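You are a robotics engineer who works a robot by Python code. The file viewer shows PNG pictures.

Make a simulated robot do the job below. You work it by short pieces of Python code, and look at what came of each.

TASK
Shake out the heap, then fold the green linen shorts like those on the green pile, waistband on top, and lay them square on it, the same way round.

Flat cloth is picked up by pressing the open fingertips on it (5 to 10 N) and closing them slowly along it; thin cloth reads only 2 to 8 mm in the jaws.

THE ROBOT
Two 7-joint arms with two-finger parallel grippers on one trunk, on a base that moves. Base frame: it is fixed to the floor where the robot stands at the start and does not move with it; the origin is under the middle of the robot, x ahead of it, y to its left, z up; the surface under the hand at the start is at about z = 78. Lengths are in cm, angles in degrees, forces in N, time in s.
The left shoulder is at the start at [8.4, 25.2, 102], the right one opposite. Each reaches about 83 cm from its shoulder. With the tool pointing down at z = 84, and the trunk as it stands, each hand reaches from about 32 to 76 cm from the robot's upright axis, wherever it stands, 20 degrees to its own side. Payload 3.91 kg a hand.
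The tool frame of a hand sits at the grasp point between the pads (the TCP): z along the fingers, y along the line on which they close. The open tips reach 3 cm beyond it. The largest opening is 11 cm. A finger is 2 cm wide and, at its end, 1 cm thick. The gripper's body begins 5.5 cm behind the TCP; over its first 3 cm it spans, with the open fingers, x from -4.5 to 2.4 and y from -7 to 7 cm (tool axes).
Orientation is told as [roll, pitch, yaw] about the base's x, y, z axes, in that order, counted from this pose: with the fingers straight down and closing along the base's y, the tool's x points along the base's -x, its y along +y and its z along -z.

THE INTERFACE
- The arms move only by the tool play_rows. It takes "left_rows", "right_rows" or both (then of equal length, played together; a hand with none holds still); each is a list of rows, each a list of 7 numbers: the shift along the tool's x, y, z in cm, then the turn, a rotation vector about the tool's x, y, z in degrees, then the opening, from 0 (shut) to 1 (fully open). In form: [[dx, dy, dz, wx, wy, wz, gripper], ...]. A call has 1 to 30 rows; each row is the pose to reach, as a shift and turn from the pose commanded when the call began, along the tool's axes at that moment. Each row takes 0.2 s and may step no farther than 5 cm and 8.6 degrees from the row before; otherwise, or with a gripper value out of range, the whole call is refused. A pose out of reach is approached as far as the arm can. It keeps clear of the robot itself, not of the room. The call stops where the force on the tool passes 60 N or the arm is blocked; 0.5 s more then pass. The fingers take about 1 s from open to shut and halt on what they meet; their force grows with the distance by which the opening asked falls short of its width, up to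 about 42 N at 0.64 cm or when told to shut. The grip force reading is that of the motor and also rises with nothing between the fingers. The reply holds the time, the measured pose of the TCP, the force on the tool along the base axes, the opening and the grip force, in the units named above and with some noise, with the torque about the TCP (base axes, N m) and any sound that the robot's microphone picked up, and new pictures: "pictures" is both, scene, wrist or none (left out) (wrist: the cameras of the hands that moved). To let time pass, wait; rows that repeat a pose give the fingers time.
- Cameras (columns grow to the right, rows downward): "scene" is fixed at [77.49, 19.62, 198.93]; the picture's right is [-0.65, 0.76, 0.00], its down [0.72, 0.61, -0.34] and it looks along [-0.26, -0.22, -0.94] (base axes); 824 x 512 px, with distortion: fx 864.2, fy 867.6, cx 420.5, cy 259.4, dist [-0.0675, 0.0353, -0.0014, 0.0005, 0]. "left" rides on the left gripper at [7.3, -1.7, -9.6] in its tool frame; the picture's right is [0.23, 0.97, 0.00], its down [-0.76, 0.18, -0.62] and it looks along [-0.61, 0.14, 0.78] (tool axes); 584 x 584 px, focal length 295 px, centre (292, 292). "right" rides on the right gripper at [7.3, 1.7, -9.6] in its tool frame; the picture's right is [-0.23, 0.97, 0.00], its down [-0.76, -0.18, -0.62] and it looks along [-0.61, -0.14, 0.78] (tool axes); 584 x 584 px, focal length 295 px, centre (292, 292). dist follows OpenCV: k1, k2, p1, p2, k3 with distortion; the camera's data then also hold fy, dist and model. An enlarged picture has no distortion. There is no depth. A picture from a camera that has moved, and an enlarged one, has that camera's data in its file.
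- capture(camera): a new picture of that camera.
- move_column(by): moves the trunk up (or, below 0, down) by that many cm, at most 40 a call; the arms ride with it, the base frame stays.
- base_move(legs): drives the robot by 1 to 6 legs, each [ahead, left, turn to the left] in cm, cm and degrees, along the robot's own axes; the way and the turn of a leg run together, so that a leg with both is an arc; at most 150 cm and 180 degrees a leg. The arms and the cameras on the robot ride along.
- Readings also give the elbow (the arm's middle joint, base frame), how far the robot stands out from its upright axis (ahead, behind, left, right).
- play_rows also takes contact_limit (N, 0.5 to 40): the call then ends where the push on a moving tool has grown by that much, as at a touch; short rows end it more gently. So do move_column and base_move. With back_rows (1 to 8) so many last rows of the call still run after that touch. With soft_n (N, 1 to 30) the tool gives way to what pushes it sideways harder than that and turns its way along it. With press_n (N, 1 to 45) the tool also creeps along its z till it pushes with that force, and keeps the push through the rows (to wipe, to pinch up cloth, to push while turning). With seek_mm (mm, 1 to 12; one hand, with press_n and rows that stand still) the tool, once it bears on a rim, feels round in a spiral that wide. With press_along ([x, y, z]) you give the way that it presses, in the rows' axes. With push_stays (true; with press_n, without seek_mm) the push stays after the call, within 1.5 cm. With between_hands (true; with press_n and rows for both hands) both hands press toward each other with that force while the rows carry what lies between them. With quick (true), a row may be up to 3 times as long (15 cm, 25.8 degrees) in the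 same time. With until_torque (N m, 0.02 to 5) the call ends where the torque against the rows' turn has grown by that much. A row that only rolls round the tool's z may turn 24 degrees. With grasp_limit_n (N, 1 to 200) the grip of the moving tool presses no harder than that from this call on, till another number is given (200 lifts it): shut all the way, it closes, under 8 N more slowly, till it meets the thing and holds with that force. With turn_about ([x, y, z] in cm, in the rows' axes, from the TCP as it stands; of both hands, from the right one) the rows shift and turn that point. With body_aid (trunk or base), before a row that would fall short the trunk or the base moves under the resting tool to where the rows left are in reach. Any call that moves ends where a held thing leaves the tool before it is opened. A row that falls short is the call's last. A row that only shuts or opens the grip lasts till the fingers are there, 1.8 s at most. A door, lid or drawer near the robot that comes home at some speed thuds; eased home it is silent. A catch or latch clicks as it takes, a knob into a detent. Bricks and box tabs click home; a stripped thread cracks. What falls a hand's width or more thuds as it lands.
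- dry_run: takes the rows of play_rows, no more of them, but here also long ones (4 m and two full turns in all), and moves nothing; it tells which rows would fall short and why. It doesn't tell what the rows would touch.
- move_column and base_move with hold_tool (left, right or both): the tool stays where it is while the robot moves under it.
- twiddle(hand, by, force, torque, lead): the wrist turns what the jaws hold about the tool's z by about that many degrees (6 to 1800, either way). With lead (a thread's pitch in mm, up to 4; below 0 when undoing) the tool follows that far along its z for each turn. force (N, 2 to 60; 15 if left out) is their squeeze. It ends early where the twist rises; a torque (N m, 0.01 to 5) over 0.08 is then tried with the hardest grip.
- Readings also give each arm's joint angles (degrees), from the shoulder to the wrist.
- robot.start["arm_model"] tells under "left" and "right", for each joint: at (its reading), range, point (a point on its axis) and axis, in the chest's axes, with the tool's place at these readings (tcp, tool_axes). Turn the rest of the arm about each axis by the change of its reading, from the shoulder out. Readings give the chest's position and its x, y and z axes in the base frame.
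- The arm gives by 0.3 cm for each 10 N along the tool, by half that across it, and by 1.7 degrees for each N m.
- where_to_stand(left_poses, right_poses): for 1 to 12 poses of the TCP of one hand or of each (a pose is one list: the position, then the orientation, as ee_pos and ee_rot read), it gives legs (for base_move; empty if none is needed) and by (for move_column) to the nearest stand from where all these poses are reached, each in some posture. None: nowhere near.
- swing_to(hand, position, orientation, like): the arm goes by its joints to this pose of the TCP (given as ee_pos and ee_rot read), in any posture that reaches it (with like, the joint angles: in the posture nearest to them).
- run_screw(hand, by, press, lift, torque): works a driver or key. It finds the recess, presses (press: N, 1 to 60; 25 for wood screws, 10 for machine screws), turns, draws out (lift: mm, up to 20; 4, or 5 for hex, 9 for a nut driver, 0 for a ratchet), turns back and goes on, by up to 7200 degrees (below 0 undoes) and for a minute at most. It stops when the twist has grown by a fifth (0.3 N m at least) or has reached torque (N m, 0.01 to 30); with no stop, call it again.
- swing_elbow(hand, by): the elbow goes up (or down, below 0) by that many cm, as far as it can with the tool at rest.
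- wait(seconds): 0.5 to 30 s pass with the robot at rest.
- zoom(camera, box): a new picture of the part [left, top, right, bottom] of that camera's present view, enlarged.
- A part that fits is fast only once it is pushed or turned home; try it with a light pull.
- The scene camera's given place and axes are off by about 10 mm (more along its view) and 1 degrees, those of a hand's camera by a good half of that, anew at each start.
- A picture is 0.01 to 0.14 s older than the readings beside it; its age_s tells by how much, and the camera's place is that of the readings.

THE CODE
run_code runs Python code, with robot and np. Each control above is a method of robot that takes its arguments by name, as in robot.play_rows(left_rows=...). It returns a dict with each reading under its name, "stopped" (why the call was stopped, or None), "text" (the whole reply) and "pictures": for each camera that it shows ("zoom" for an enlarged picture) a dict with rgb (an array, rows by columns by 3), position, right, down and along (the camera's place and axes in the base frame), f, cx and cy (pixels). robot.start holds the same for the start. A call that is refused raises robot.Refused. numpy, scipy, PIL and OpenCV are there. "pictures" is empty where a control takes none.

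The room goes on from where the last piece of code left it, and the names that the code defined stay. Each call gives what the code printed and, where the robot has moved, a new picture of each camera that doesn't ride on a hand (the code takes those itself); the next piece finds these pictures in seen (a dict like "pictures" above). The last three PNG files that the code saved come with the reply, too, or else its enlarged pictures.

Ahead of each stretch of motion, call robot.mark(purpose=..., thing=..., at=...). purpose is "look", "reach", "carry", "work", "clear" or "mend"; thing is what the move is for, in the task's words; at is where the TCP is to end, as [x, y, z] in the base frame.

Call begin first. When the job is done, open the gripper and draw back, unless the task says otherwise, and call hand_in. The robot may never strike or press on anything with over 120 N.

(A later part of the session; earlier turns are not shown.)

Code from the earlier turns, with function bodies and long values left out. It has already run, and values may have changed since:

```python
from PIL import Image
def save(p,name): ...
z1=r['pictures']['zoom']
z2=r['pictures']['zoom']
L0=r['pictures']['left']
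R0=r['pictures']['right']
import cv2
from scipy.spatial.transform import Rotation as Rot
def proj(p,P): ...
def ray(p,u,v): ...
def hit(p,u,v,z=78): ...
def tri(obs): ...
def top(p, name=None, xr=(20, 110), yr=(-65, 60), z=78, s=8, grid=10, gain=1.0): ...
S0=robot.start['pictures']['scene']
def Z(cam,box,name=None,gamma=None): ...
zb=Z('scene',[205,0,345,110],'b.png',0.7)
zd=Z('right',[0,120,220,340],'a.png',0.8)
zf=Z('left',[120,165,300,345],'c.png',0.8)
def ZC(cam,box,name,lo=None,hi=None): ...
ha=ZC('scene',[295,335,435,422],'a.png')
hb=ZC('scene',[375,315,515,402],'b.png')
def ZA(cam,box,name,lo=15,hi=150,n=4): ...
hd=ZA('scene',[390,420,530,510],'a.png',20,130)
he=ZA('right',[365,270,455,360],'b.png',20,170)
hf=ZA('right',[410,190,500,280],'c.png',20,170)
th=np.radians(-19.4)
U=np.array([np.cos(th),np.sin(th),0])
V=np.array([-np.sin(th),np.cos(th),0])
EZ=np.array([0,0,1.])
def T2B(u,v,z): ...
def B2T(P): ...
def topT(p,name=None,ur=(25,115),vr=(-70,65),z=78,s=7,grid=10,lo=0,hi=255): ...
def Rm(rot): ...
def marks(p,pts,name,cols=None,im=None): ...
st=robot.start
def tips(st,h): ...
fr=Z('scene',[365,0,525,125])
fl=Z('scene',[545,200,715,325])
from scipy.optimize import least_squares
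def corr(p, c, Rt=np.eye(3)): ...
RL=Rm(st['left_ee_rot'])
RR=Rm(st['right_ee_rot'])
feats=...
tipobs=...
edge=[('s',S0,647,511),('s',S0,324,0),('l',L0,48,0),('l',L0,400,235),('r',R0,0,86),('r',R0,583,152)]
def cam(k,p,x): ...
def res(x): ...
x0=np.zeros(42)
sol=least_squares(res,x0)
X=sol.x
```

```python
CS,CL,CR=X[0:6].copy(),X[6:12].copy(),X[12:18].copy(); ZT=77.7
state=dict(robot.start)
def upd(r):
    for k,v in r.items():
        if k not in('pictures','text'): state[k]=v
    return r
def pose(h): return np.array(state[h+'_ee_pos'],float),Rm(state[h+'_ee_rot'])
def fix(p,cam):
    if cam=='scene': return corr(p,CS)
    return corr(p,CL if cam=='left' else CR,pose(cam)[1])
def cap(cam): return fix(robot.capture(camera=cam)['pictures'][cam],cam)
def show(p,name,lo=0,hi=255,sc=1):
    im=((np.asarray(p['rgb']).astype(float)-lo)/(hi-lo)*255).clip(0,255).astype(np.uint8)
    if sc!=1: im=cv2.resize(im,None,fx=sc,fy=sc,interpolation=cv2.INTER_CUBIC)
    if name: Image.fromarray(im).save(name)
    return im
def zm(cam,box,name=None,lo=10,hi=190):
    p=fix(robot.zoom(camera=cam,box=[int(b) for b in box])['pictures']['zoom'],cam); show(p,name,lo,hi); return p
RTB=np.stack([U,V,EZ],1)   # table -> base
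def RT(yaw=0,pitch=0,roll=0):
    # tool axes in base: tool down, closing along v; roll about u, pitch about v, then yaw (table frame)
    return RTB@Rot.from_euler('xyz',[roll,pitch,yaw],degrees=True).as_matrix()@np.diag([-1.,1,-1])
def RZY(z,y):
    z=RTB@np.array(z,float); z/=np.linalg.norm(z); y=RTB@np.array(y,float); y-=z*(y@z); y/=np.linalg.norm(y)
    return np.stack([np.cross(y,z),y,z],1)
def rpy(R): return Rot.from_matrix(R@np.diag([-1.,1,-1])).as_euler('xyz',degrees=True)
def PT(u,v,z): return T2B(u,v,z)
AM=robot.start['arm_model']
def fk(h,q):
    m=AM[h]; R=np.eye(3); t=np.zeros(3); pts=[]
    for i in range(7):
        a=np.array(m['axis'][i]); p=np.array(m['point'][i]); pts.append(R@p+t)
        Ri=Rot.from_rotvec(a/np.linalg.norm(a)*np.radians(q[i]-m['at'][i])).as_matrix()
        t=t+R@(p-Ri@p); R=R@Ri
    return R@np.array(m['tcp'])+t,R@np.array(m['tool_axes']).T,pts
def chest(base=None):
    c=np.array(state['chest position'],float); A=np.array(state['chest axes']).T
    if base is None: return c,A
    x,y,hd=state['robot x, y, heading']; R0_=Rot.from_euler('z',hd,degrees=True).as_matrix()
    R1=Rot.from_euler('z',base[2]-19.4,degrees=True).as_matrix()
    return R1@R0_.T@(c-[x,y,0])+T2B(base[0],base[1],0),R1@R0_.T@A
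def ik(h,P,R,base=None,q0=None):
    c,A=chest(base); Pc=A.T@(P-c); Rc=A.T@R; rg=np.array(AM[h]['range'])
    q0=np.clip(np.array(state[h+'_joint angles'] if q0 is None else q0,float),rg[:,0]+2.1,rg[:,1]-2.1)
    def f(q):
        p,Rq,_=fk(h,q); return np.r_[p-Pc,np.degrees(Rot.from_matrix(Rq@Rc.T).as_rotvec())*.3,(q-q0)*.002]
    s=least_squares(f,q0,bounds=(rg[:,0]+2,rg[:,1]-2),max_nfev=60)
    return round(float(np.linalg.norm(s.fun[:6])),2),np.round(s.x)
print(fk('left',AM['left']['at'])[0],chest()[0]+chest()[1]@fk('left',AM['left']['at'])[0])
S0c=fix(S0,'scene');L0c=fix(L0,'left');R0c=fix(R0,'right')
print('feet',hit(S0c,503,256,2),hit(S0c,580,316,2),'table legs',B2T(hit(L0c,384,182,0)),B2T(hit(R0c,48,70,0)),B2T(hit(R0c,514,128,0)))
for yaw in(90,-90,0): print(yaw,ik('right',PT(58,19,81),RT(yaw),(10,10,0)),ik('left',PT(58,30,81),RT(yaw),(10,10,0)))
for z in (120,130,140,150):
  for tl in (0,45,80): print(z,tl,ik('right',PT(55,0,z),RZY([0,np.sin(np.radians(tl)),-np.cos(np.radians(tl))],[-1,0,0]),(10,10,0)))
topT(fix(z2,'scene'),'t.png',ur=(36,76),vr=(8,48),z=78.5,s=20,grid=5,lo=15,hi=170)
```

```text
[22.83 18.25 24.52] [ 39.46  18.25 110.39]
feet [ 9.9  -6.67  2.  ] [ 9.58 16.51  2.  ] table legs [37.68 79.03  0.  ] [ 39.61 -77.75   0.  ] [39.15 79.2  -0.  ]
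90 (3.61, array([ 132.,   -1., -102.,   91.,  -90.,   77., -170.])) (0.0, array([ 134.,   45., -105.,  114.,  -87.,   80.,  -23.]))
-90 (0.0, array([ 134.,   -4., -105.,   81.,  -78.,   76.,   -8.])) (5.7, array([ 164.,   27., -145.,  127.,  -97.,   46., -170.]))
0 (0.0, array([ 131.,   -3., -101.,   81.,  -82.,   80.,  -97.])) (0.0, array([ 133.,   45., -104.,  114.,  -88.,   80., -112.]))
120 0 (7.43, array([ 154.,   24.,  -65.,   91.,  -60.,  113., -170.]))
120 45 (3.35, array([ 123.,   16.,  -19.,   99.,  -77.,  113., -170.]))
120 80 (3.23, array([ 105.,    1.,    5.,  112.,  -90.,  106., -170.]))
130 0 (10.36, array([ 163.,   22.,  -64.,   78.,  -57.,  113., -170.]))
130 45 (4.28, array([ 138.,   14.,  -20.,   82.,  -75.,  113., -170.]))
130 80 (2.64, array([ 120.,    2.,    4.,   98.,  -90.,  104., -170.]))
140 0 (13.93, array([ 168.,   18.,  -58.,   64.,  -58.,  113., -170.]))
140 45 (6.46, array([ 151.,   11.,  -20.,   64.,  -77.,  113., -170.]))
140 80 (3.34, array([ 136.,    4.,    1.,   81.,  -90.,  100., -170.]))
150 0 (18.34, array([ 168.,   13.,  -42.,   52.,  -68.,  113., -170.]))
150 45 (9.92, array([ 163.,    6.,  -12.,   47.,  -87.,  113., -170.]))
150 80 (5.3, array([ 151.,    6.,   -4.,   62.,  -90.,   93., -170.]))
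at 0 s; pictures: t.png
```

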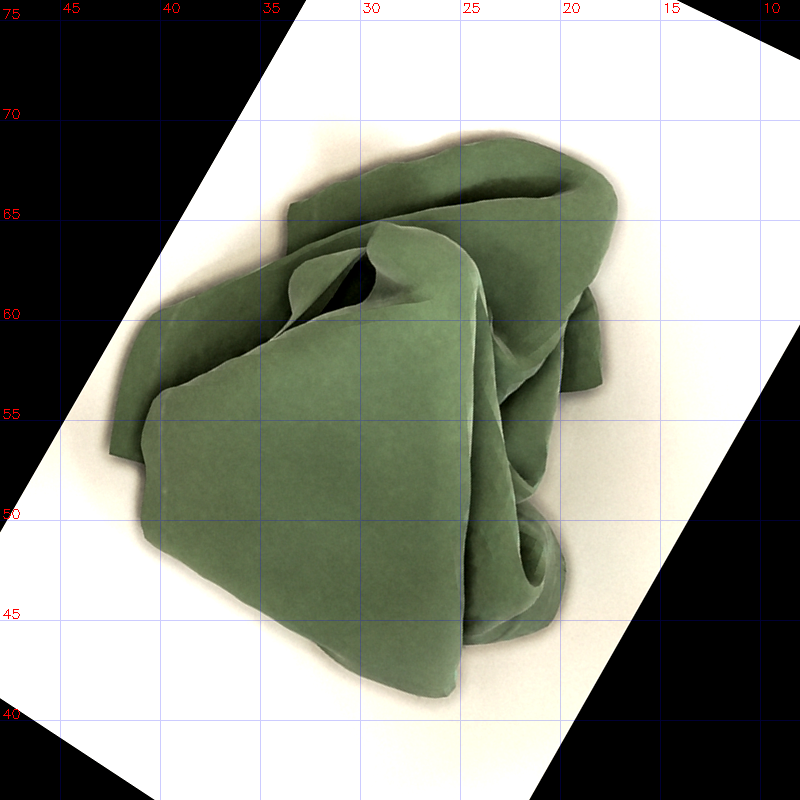

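```python
from scipy.interpolate import PchipInterpolator
from scipy.spatial.transform import RotationSpline, Slerp
grip={'left':1.0,'right':1.0}
def rep(r=None):
    if r is not None and r.get('stopped'): print('STOPPED:',r['stopped'])
    for h in('left','right'):
        p,R=pose(h)
        print(h,'T',B2T(p),'z',np.round(RTB.T@R[:,2],2),'y',np.round(RTB.T@R[:,1],2),'F',np.round(RTB.T@np.array(state[h+'_contact_force']),1),'w',state[h+'_grip_width'],'gf',state[h+'_grasp_force'],'q',np.round(state[h+'_joint angles']))
    x,y,hd=state['robot x, y, heading']; print('base',B2T([x,y,0])[:2],round(hd+19.4,1),'chest',B2T(state['chest position']),'t',state['clock'])
def torow(h,P,R,g,ref=None):
    p0,R0_=ref or pose(h)
    return [float(a) for a in np.r_[R0_.T@(P-p0),np.degrees(Rot.from_matrix(R0_.T@R).as_rotvec()),np.clip(g,0,1)]]
def plan(left=None,right=None,step=4.0,rot=7.0,n=None,ease=True):
    # each: list of (P,R,g); equal lengths; returns dict hand -> list of (P,R,g)
    W={h:w for h,w in(('left',left),('right',right)) if w}
    for h in W:
        p,R=pose(h); full=[(p,R,grip[h])]
        for w in W[h]:
            full.append(tuple(full[-1][i] if w[i] is None else w[i] for i in range(3)))
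        W[h]=full
    m=len(next(iter(W.values()))); T=[0]
    for i in range(1,m):
        T.append(T[-1]+max([0.3]+[max(np.linalg.norm(W[h][i][0]-W[h][i-1][0])/step,np.degrees(Rot.from_matrix(W[h][i-1][1].T@W[h][i][1]).magnitude())/rot) for h in W]))
    F={h:(PchipInterpolator(T,[w[0] for w in W[h]]),Slerp(T,Rot.from_matrix([w[1] for w in W[h]])),[w[2] for w in W[h]]) for h in W}
    N=n or max(1,int(np.ceil(T[-1]+(1 if ease and T[-1]>2 else 0))))
    while True:
        w=np.ones(N)
        if ease and N>3: w[0]=w[-1]=0.5
        ts=np.minimum(np.cumsum(w)/w.sum()*T[-1],T[-1])
        out={h:[(F[h][0](t),F[h][1](t).as_matrix(),float(np.interp(t,T,F[h][2]))) for t in ts] for h in W}
        ok=True
        for h in W:
            s=[W[h][0]]+out[h]
            for a,b in zip(s,s[1:]):
                if np.linalg.norm(a[0]-b[0])>4.9 or np.degrees(Rot.from_matrix(a[1].T@b[1]).magnitude())>8.4: ok=False
        if ok: return out
        N+=1
def play(out,hold=0,dry=False,quiet=False,**kw):
    out={h:list(o)+[o[-1]]*hold for h,o in out.items()}
    N=len(next(iter(out.values()))); r=None
    if dry:
        idx=np.unique(np.linspace(0,N-1,min(N,30)).round().astype(int))
        r=robot.dry_run(**{h+'_rows':[torow(h,*o[i]) for i in idx] for h,o in out.items()}); print(N,'rows;',r['text']); return r
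    k=int(np.ceil(N/30)); sz=int(np.ceil(N/k))
    for i in range(0,N,sz):
        r=upd(robot.play_rows(**{h+'_rows':[torow(h,*w) for w in o[i:i+sz]] for h,o in out.items()},**kw))
        for h,o in out.items(): grip[h]=o[i:i+sz][-1][2]
        if r.get('stopped'): break
    if not quiet: rep(r)
    return r
def mark(purpose,thing,P): robot.mark(purpose=purpose,thing=thing,at=[round(float(a),1) for a in P])
def leg_to(u,v,hd):
    x,y,h0=state['robot x, y, heading']; d=T2B(u,v,0)-[x,y,0]; turn=hd-19.4-h0
    a=np.radians(h0+turn/2); k=1 if abs(turn)<1e-3 else np.radians(turn/2)/np.sin(np.radians(turn/2))
    return [float(k*(d[0]*np.cos(a)+d[1]*np.sin(a))),float(k*(-d[0]*np.sin(a)+d[1]*np.cos(a))),float(turn)]
SH='green linen shorts'
mark('reach',SH,PT(58,19,81))
print(leg_to(9,10,0))
r=upd(robot.base_move(legs=[leg_to(9,10,0)])); rep(r); print(r['text'])
```

```text
[10.515392131305461, 8.416038851191763, -19.5]
left T [ 48.45  28.09 110.36] z [-0.01  0.   -1.  ] y [0. 1. 0.] F [-0.   0.1 -0.1] w 11.0 gf 0.1 q [ 162.   42.  -85.  109.  -52.  108. -105.]
right T [ 42.88  -3.29 108.21] z [-0.01 -0.   -1.  ] y [-0.  1.  0.] F [ 0.7  0.2 -0.1] w 11.0 gf 0.0 q [156.  36. -76. 119. -50. 104. -89.]
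base [ 8.76 10.09] 0.0 chest [ 15.72   9.92 103.18] t 1.8
clock: 1.8
left_ee_pos: [55.03, 10.4, 110.36]
left_ee_rot: [0.2, 0.4, -19.5]
left_contact_force: [0.0, 0.1, -0.1]
left_moment: [-0.01, -0.01, 0.0]
left_grip_width: 11.0
left_grasp_force: 0.1
left_joint angles: [161.6, 41.9, -84.7, 109.1, -52.3, 107.9, -105.4]
left_elbow: [54.69, 39.11, 118.39]
right_ee_pos: [39.35, -17.35, 108.21]
right_ee_rot: [0.0, 0.3, -19.3]
right_contact_force: [0.7, 0.0, -0.1]
right_moment: [-0.01, 0.08, 0.0]
right_grip_width: 11.0
right_grasp_force: 0.0
right_joint angles: [156.5, 36.2, -75.6, 118.6, -49.9, 104.2, -89.1]
right_elbow: [27.91, -44.48, 117.8]
trunk travel left (down, up): [-28.1, 23.4]
robot x, y, heading: [11.62, 6.61, -19.4]
stands out: [44.0, 32.0, 52.0, 50.0]
chest position: [18.12, 4.14, 103.18]
chest axes: [[0.7754, -0.2749, -0.5685], [0.334, 0.9426, -0.0002], [0.5359, -0.1897, 0.8227]]
at 2 s; pictures: scene
```

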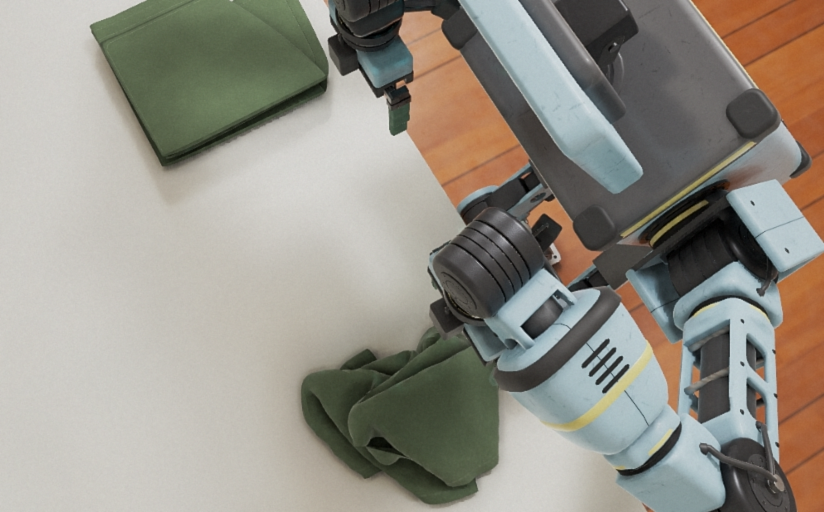

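```python
L1=cap('left');R1=cap('right')
Image.fromarray(np.hstack([show(L1,None),show(R1,None)])).save('w.png')
c=proj(L1,PT(55,28,80)); l1=zm('left',[c[0]-110,c[1]-110,c[0]+110,c[1]+110],'a.png',20,170)
c=proj(R1,PT(55,22,80)); print(c); r1=zm('right',[c[0]-80,c[1]-80,c[0]+80,c[1]+80],'b.png',20,170)
```

```text
[502.38 192.95]
at 2 s; pictures: w.png, a.png, b.png
```

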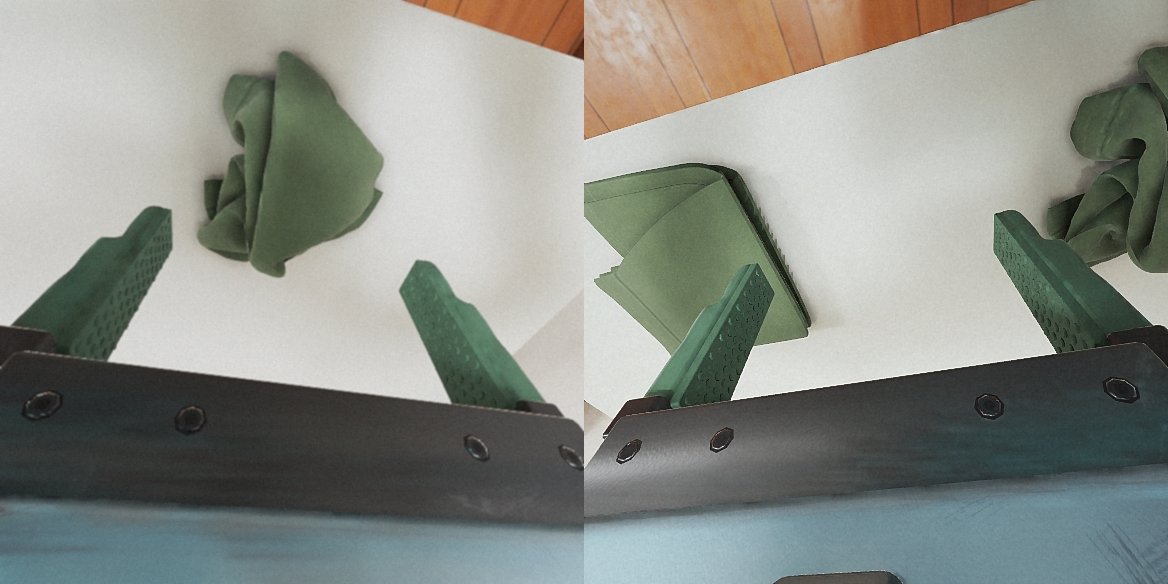

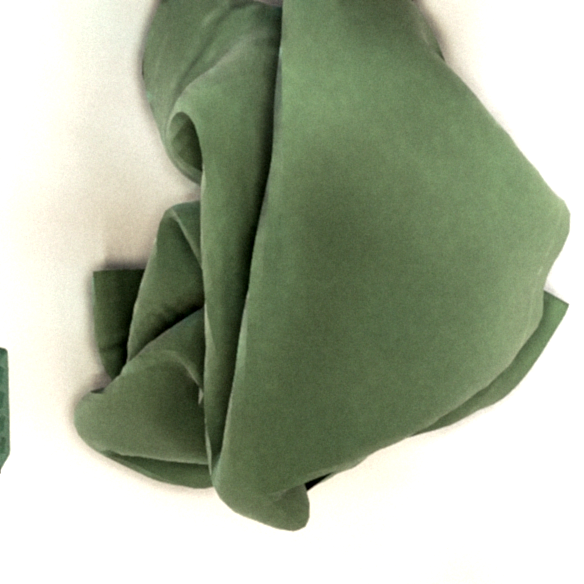

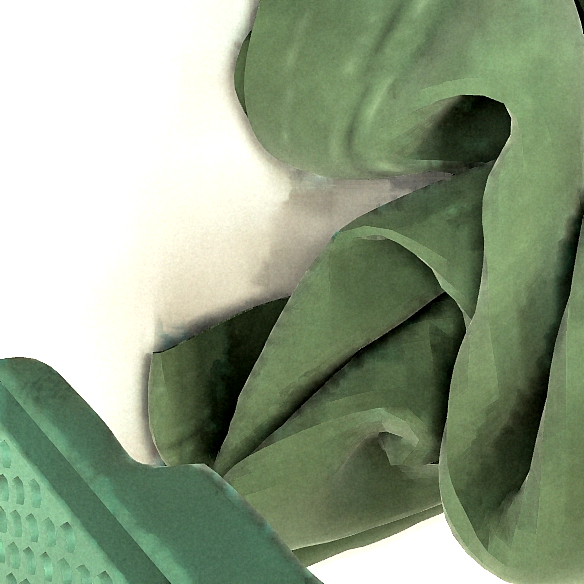

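```python
pz=zm('right',[0,140,240,380],'a.png',20,210)
topT(pz,'t.png',ur=(33,77),vr=(-58,-14),z=81.6,s=16,grid=5,lo=20,hi=230)
r2=zm('right',[470,40,584,170],'b.png',20,170)
print('A',B2T(tri([(fix(ha,'scene'),426,79),(l1,93,270),(r1,150,352)])[0]),tri([(fix(ha,'scene'),426,79),(l1,93,270),(r1,150,352)])[1])
print('seam at edge',B2T(hit(l1,99,343,79)),B2T(hit(l1,122,345,79)),B2T(hit(l1,143,269,78.5)))
```

```text
A [56.73 17.93 78.6 ] [0.1, 0.14, 0.06]
seam at edge [60.3  18.39 79.  ] [60.14 19.6  79.  ] [56.06 20.3  78.5 ]
at 2 s; pictures: a.png, t.png, b.png
```

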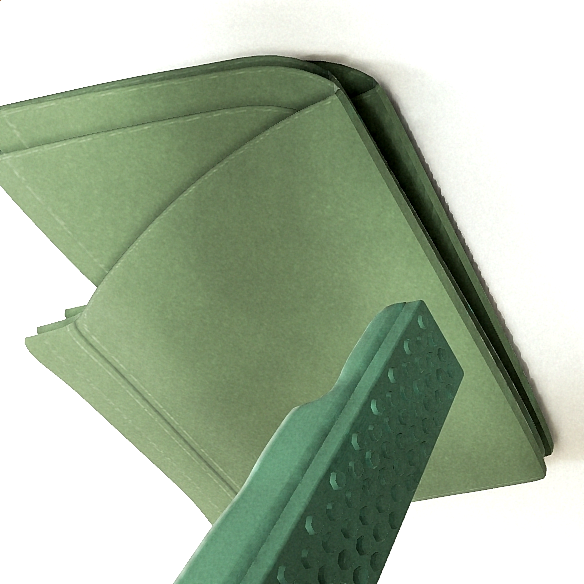

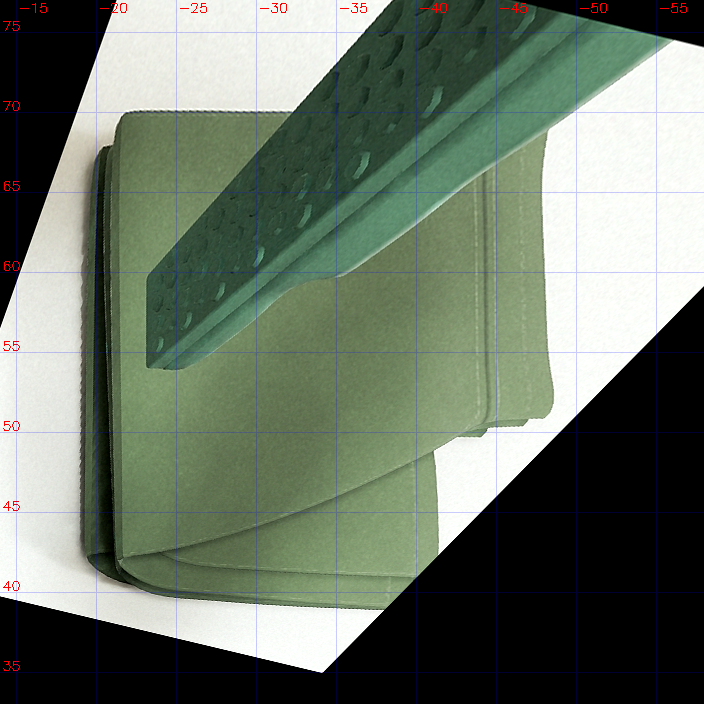

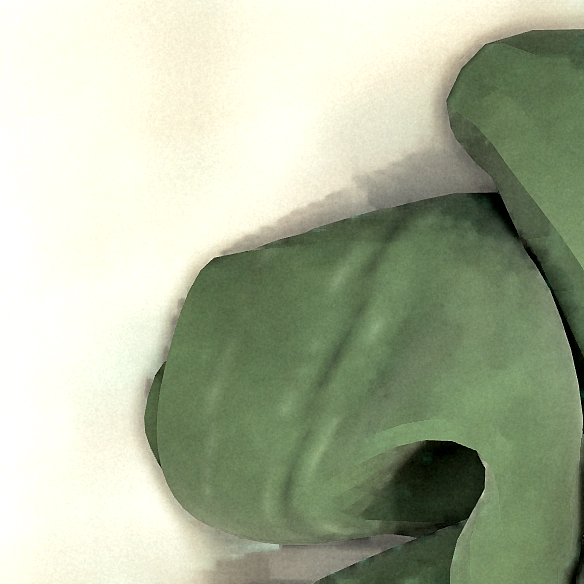

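```python
def sd(a): return np.sin(np.radians(a))
def cd(a): return np.cos(np.radians(a))
Rg=RZY([0,sd(25),-cd(25)],[1,0,0])
tipA=PT(57.7,20.2,78.2); PA=tipA-2.9*Rg[:,2]
pre=PA-5*Rg[:,2]
o=plan(right=[(PA-14*Rg[:,2]+PT(-2,-2,0),Slerp([0,1],Rot.from_matrix([pose('right')[1],Rg]))(0.78).as_matrix(),0.6),(pre,Rg,0.52)])
play(o,dry=True)
mark('reach',SH,pre)
r=play(o)
R2=cap('right'); im=marks(R2,[PT(56.73,17.93,78.6),PT(60.3,18.4,79),PT(54.8,20.2,78),PT(60.6,20.2,78.4)],None); Image.fromarray(cv2.resize(im,None,fx=1.6,fy=1.6)).save('a.png')
```

```text
15 rows; every row is in reach
left T [ 48.45  28.08 110.39] z [-0.01  0.   -1.  ] y [0. 1. 0.] F [-0.5 -0.5 -0.1] w 11.0 gf 0.1 q [ 162.   42.  -85.  109.  -52.  108. -105.]
right T [57.69 16.89 85.38] z [ 0.    0.42 -0.91] y [1. 0. 0.] F [-0.1  0.3  0. ] w 5.61 gf 0.1 q [ 137.   14. -104.   97.  -74.   54.  -12.]
base [ 8.79 10.12] 0.0 chest [ 15.75   9.91 102.96] t 5.6
at 6 s; pictures: scene, a.png
```

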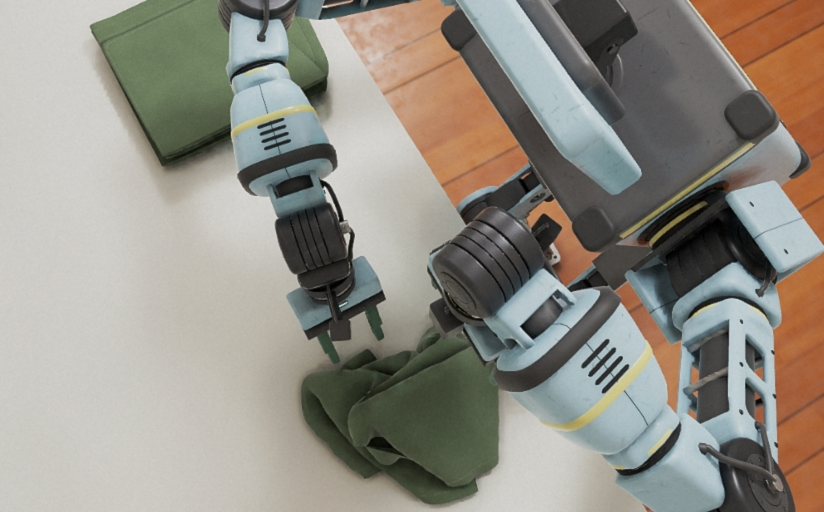

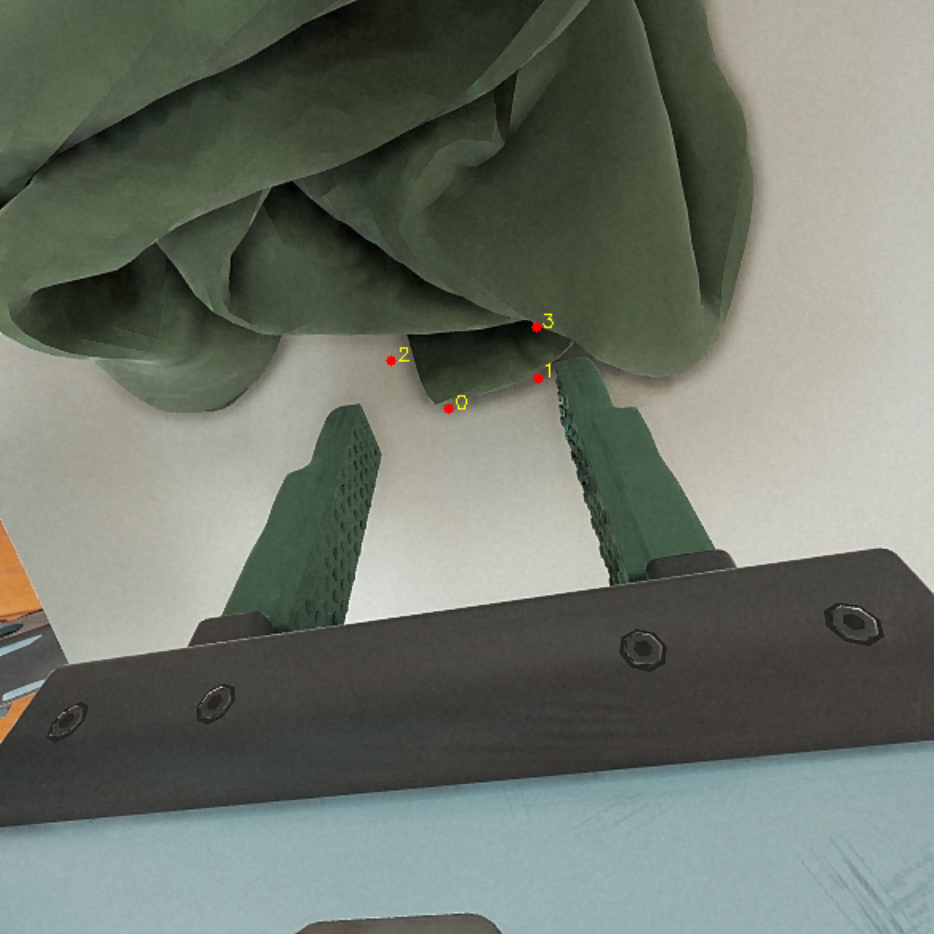

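```python
tipA=PT(57.1,19.9,78.2); PA=tipA-2.9*Rg[:,2]
mark('reach',SH,PA)
o=plan(right=[(PA-1.5*Rg[:,2],Rg,0.45),(PA+PT(0,0,-0.8),Rg,0.45)],step=1.0)
r=play(o,contact_limit=5)
print(r['text'][:300])
R3=cap('right'); show(R3,'a.png',0,220,1.5)
```

```text
STOPPED: stopped in row 7 (right hand): the force on the tool changed by as much as was asked; the commanded pose now lies on the row's line, as far along as the tool got
left T [ 48.44  28.07 110.39] z [-0.01  0.   -1.  ] y [0. 1. 0.] F [-0.5 -0.3  0.1] w 11.0 gf 0.1 q [ 162.   42.  -85.  109.  -52.  108. -105.]
right T [57.12 18.44 81.  ] z [ 0.01  0.42 -0.91] y [1.   0.   0.01] F [0.1 0.3 1.3] w 5.02 gf 0.1 q [ 133.   11. -106.   96.  -79.   50.   -9.]
base [ 8.8  10.13] 0.0 chest [ 15.73   9.9  102.96] t 8.5
clock: 8.5
left_ee_pos: [55.01, 10.39, 110.39]
left_ee_rot: [0.2, 0.4, -19.5]
left_contact_force: [-0.6, -0.1, 0.1]
left_moment: [0.03, -0.08, 0.0]
left_grip_width: 11.0
left_grasp_force: 0.1
left_joint angles: [161.9, 41.8, -84.6, 108.8, -52.2, 108.2, -105.4]
left_elbow: [54.78, 39.12, 118.2]
right
at 9 s; pictures: scene, a.png
```

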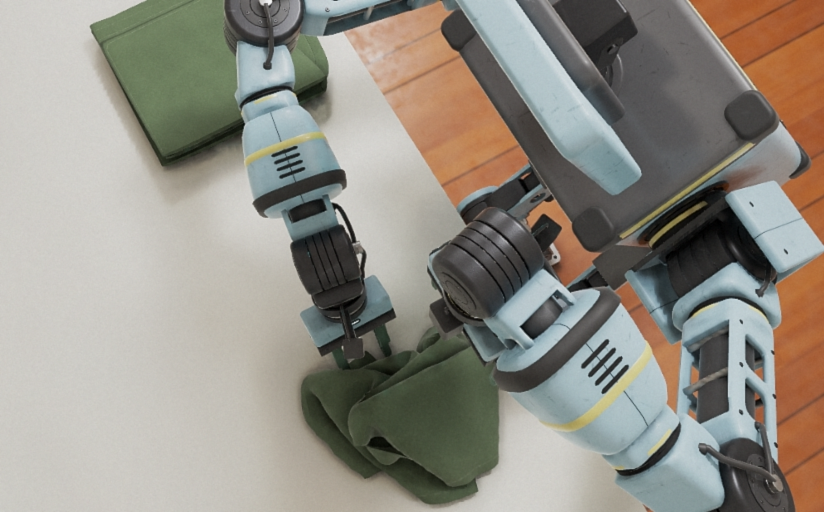

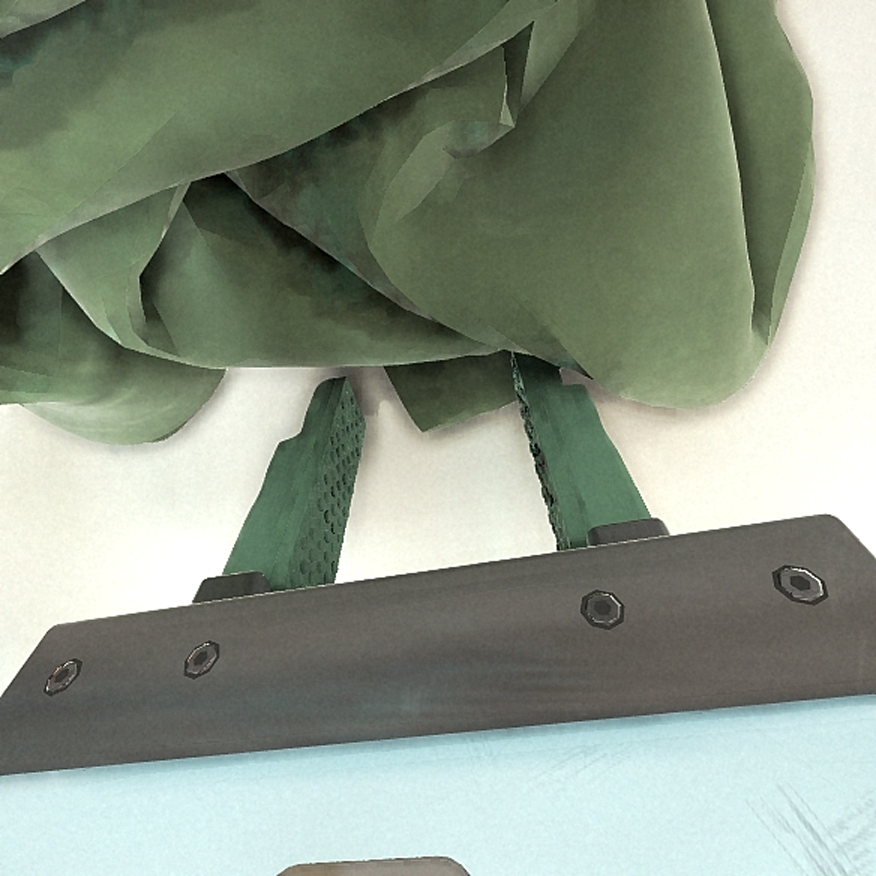

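```python
def pinch(hands,n=8,press=7,shift=None):
    rows={}
    for h in hands:
        p,R=pose(h); g0=grip[h]; s=np.zeros(3) if shift is None else R.T@shift[h]
        rows[h+'_rows']=[[0,0,0,0,0,0,g0]]*2+[[float(a) for a in s*(i+1)/n]+[0,0,0,float(g0*(1-(i+1)/n))] for i in range(n)]+[[float(a) for a in s]+[0,0,0,0.]]
    al=pose(hands[0])[1].T@np.array([0,0,-1.])
    r=upd(robot.play_rows(**rows,press_n=press,press_along=[float(a) for a in al]))
    for h in hands: grip[h]=0.
    rep(r); return r
r=pinch(['right'])
R3=cap('right'); show(R3,'a.png',0,220,1.5)
```

```text
left T [ 48.41  28.06 110.41] z [-0.01  0.   -1.  ] y [0. 1. 0.] F [-0.4 -0.3  0. ] w 11.0 gf 0.0 q [ 162.   42.  -85.  109.  -52.  108. -105.]
right T [57.08 18.42 80.98] z [ 0.    0.42 -0.91] y [1. 0. 0.] F [-0.2 -0.2  6.7] w 0.62 gf 10.9 q [ 133.   11. -106.   96.  -79.   50.  -10.]
base [ 8.79 10.12] 0.0 chest [ 15.71   9.89 102.97] t 17.1
at 17 s; pictures: scene, a.png
```

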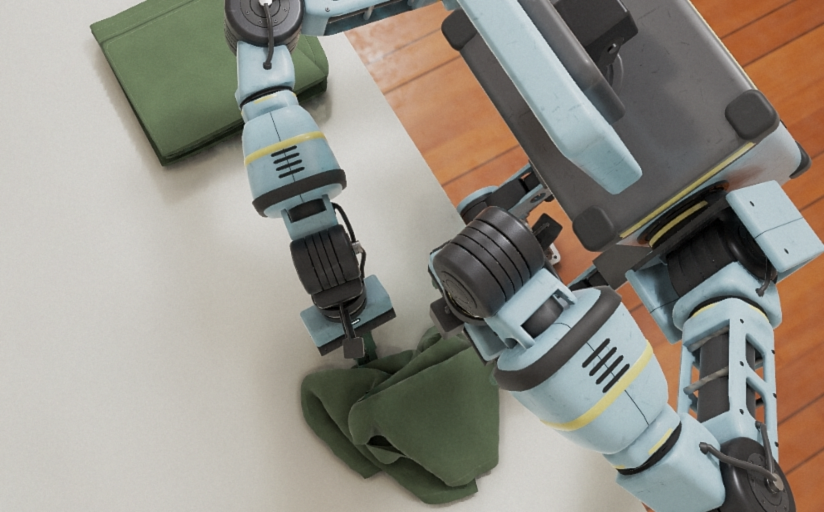

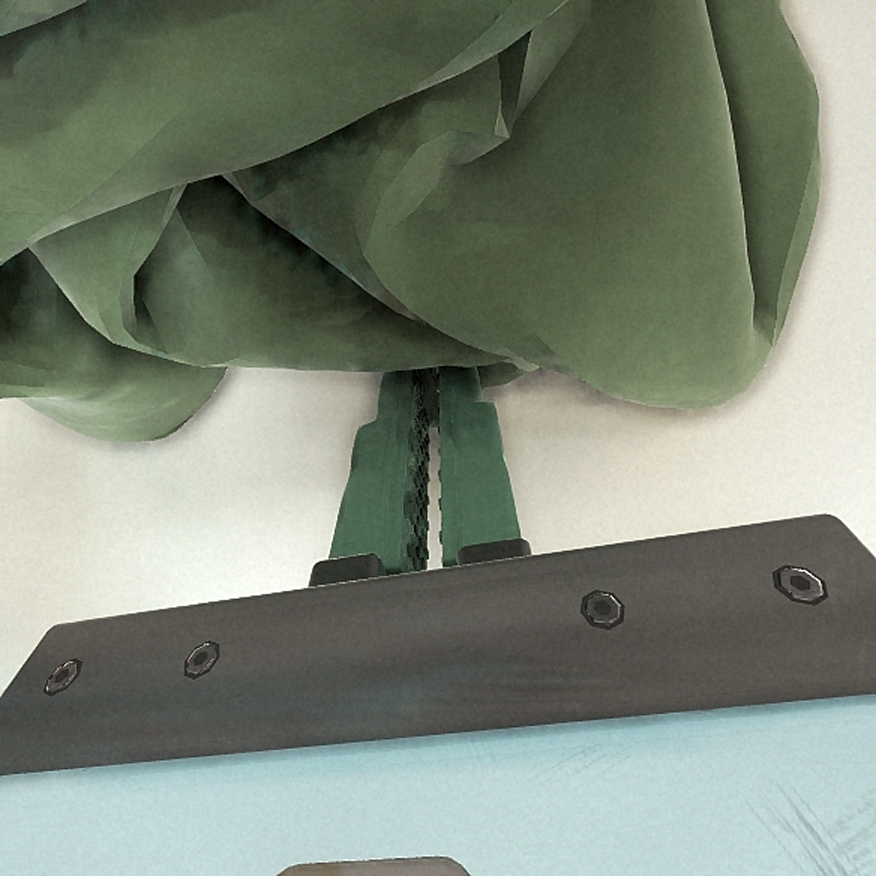

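```python
def RR_(t,yaw=0): return RZY([-sd(yaw)*sd(t),cd(yaw)*sd(t),-cd(t)],[cd(yaw),sd(yaw),0])     # right hand, leaning in by t
def RL_(t,yaw=0): return RZY([sd(yaw)*sd(t),-cd(yaw)*sd(t),-cd(t)],[-cd(yaw),-sd(yaw),0])   # left hand, leaning in by t
RlT=RL_(70,10); sl=Slerp([0,1],Rot.from_matrix([pose('left')[1],RlT]))
o=plan(right=[(PT(57,14,86),RR_(30),0),(PT(56,5,104),RR_(40),0),(PT(55,0,132),RR_(60),0)],
       left=[(PT(48.5,30,110),sl(0.1).as_matrix(),1),(PT(50,34,108),sl(0.45).as_matrix(),0.9),(PT(52,32,104),RlT,0.7)],step=3.2)
play(o,dry=True)
print(ik('left',PT(52,32,104),RlT),ik('right',PT(55,0,132),RR_(60)))
```

```text
19 rows; every row is in reach
(0.0, array([148.,  82., -99., 123., -28.,  48., -54.])) (0.0, array([157.,  34., -65.,  74., -39.,  83., -23.]))
at 17 s; pictures: scene
```

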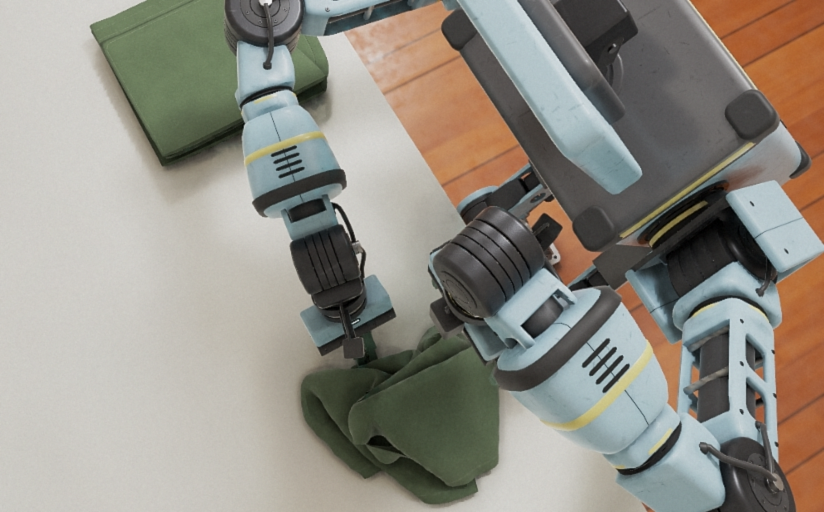

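```python
mark('work',SH,PT(55,0,150))
r=play(o)
def both(lo=0,hi=230):
    global Lc,Rc,Sc
    Lc=cap('left');Rc=cap('right');Sc=cap('scene')
    Image.fromarray(np.hstack([show(Lc,None,lo,hi),show(Rc,None,lo,hi)])).save('w.png')
both()
```

```text
left T [ 52.1   32.02 103.97] z [ 0.16 -0.92 -0.34] y [-0.98 -0.18 -0.  ] F [-1.5  0.4  0. ] w 7.81 gf 0.0 q [138.  82. -88. 123. -30.  49. -52.]
right T [ 54.98  -0.05 131.63] z [ 0.    0.87 -0.5 ] y [ 1.   -0.01  0.  ] F [-0.4  0.4 -2.7] w 0.28 gf 42.6 q [157.  34. -65.  75. -39.  82. -23.]
base [ 8.79 10.12] 0.0 chest [ 15.77   9.9  102.94] t 21.5
at 22 s; pictures: scene, w.png
```

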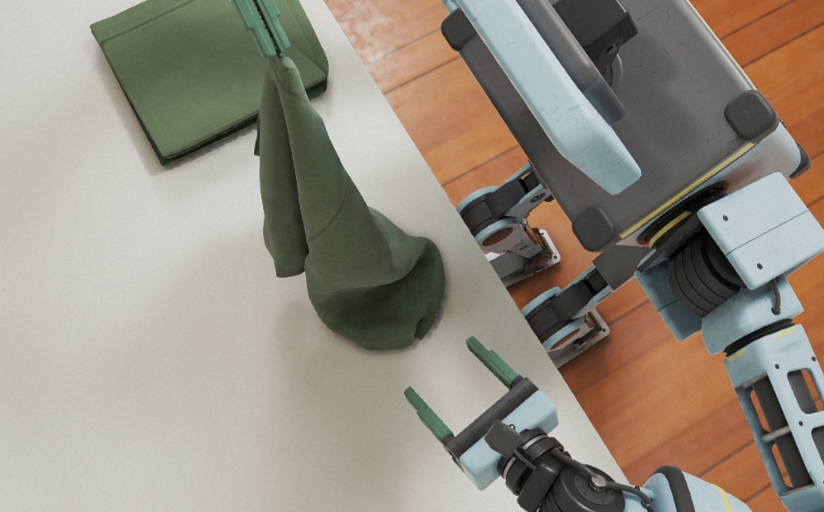

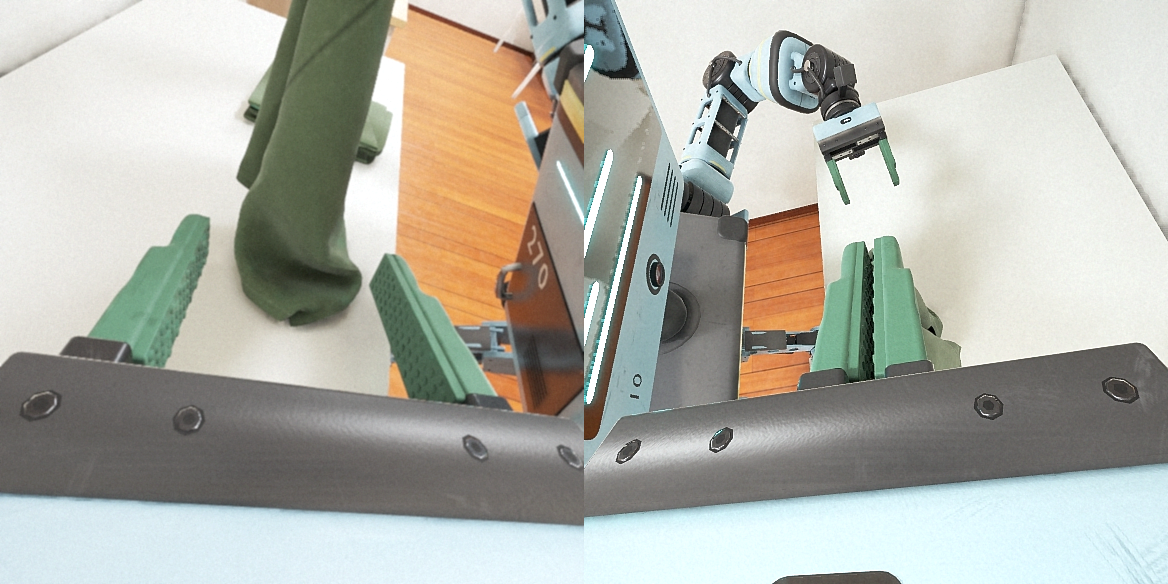

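```python
r=upd(robot.move_column(by=20)); rep(r); both()
```

```text
left T [ 52.22  32.   123.83] z [ 0.16 -0.93 -0.34] y [-0.99 -0.17  0.  ] F [-1.1  0.2  0.6] w 7.81 gf 0.0 q [ 82.  70. -47. 113. -44.  57. -45.]
right T [ 55.26   0.   151.41] z [-0.    0.86 -0.5 ] y [ 1.   -0.   -0.01] F [ 0.1 -0.2 -2.5] w 0.28 gf 41.6 q [128.  25. -50.  63. -54.  92. -25.]
base [ 8.8  10.13] 0.0 chest [ 10.28   9.92 123.05] t 27.2
at 27 s; pictures: scene, w.png
```

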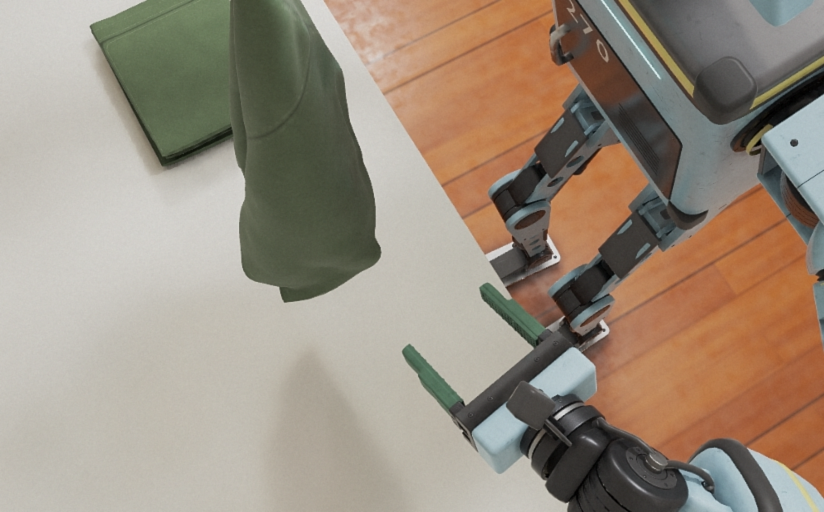

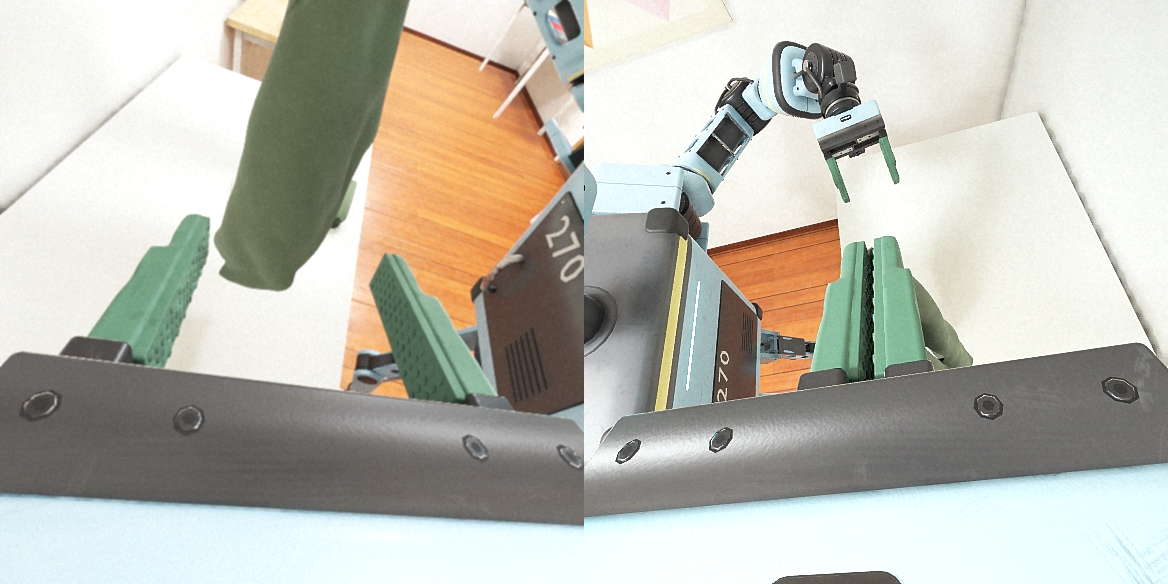

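```python
s1=zm('scene',[190,0,430,160],'a.png',20,150); s2=zm('scene',[190,150,430,310],'b.png',20,150); l1=zm('left',[160,0,460,300],'c.png',20,170)
```

```text
at 30 s; pictures: a.png, b.png, c.png
```

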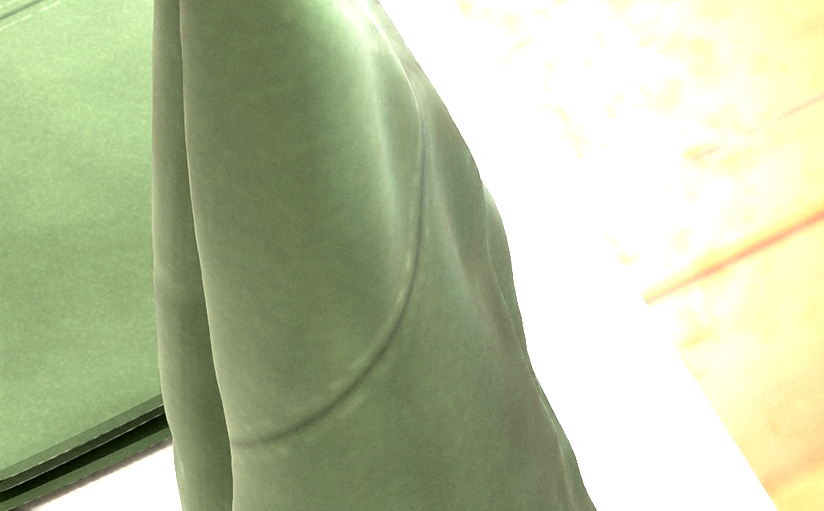

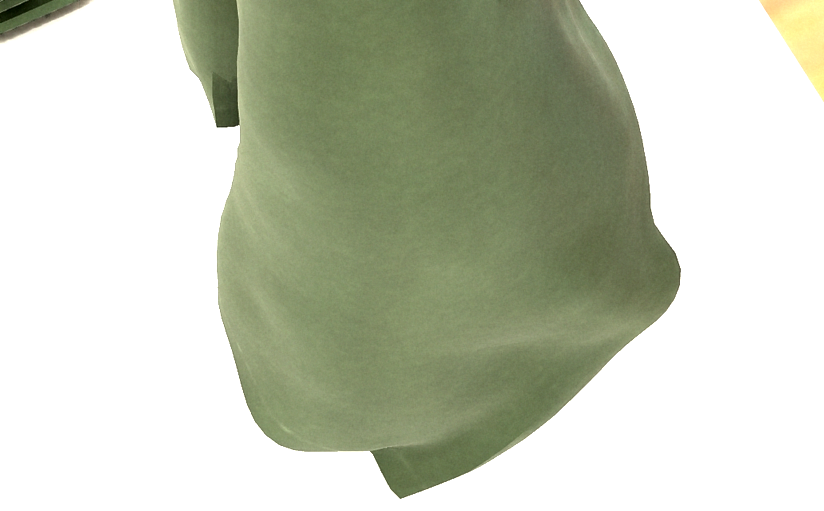

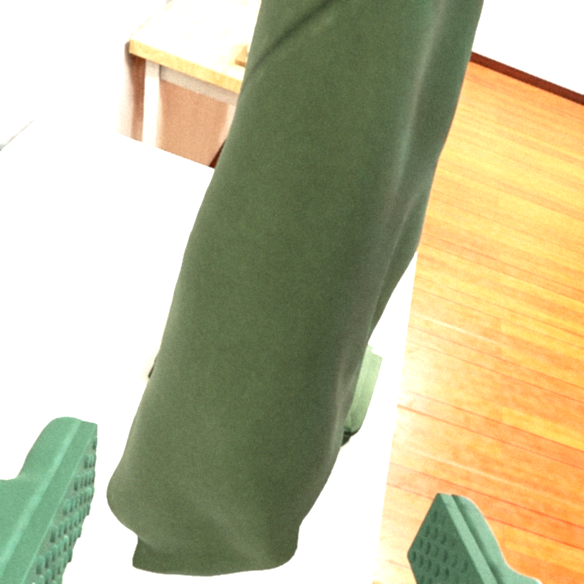

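```python
both()
for yaw in(-60,-90,-120,-150):
  for t in (45,60):
    print(yaw,t,ik('right',PT(55,0,150),RR_(t,yaw)), ik('right',PT(58,0,147),RR_(t,yaw)))
o=plan(right=[(PT(56,0,150),RR_(60,-50),0),(PT(56,0,149),RR_(55,-105),0)])
play(o,dry=True)
```

```text
-60 45 (0.0, array([143.,  27., -66.,  82., -84.,  95.,  34.])) (0.0, array([138.,  27., -67.,  83., -87.,  92.,  33.]))
-60 60 (0.0, array([135.,  32., -58.,  96., -97.,  87.,  40.])) (0.0, array([ 130.,   32.,  -58.,   97., -101.,   84.,   39.]))
-90 45 (0.0, array([149.,  20., -73.,  81., -94., 106.,  60.])) (0.0, array([144.,  21., -73.,  82., -98., 104.,  60.]))
-90 60 (0.0, array([ 142.,   23.,  -66.,   94., -111.,  105.,   64.])) (0.0, array([ 137.,   23.,  -66.,   96., -116.,  103.,   64.]))
-120 45 (0.0, array([159.,  10., -91.,  70., -90., 113.,  79.])) (0.0, array([152.,  11., -87.,  71., -97., 113.,  80.]))
-120 60 (0.0, array([ 157.,   12.,  -89.,   82., -104.,  113.,   84.])) (0.0, array([ 150.,   12.,  -87.,   83., -110.,  113.,   84.]))
-150 45 (1.15, array([ 168.,   -6., -123.,   50.,  -68.,  113.,   89.])) (0.0, array([ 164.,   -7., -123.,   49.,  -71.,  113.,   90.]))
-150 60 (1.35, array([ 168.,   -6., -120.,   59.,  -82.,  113.,   92.])) (0.0, array([ 164.,   -7., -122.,   59.,  -83.,  113.,   95.]))
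17 rows; every row is in reach
at 35 s; pictures: scene, w.png
```

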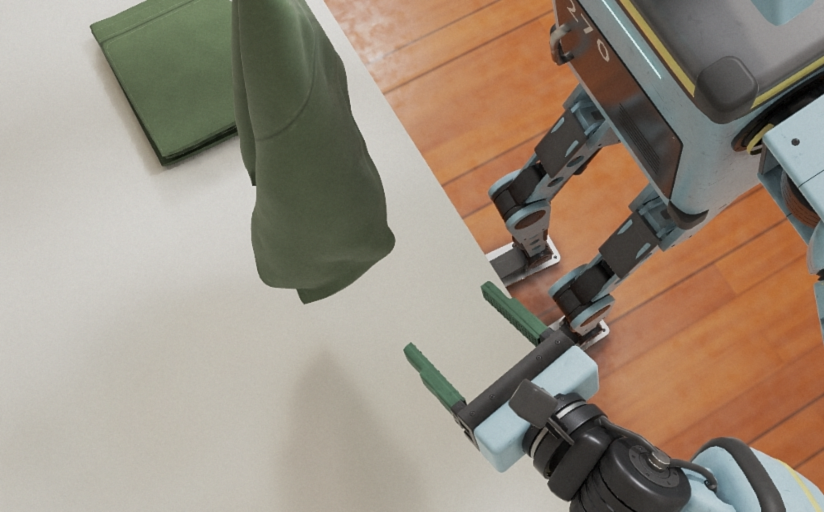

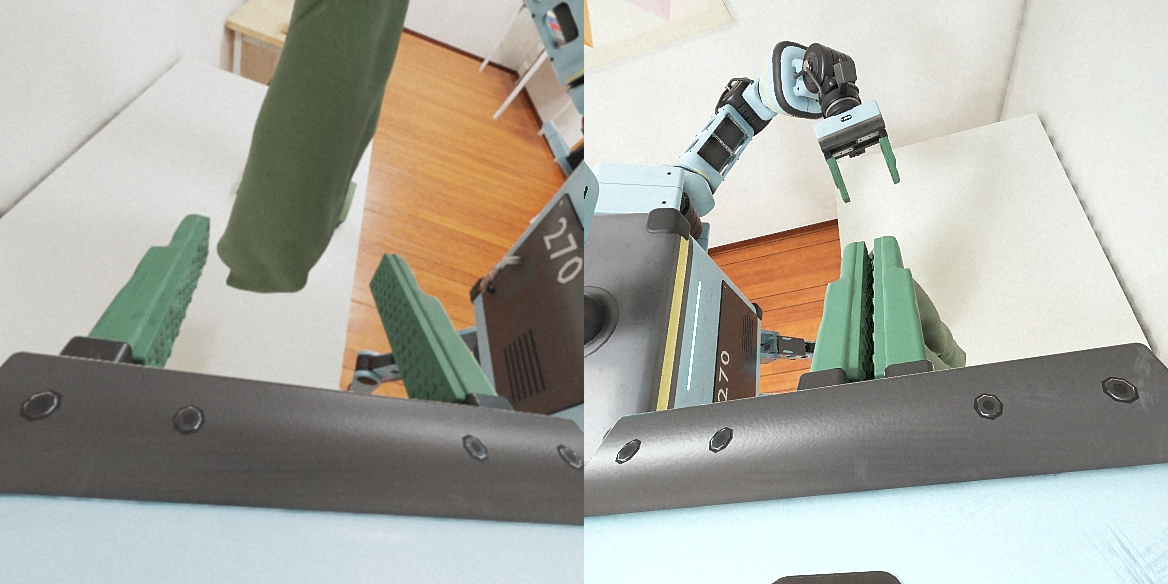

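```python
o=plan(right=[(PT(56.5,0,150),RR_(57,-55),0),(PT(57,0,149),RR_(50,-112),0)],rot=6)
mark('work',SH,PT(57,0,149))
r=play(o); upd(robot.wait(seconds=2)); both()
s1=zm('scene',[190,0,450,170],'a.png',20,150); l1=zm('left',[160,0,460,300],'c.png',20,170)
```

```text
left T [ 52.1   31.98 124.01] z [ 0.16 -0.93 -0.34] y [-0.99 -0.17  0.  ] F [-1.4  0.4  0.3] w 7.81 gf 0.1 q [ 82.  70. -47. 113. -43.  57. -45.]
right T [ 56.8   -0.04 149.18] z [ 0.71 -0.29 -0.64] y [-0.38 -0.93 -0.01] F [ 0.   0.  -2.6] w 0.28 gf 41.8 q [154.  14. -86.  77. -98. 109.  76.]
base [ 8.79 10.12] 0.0 chest [ 10.25   9.9  123.01] t 39.0
at 42 s; pictures: scene, w.png, a.png, c.png
```

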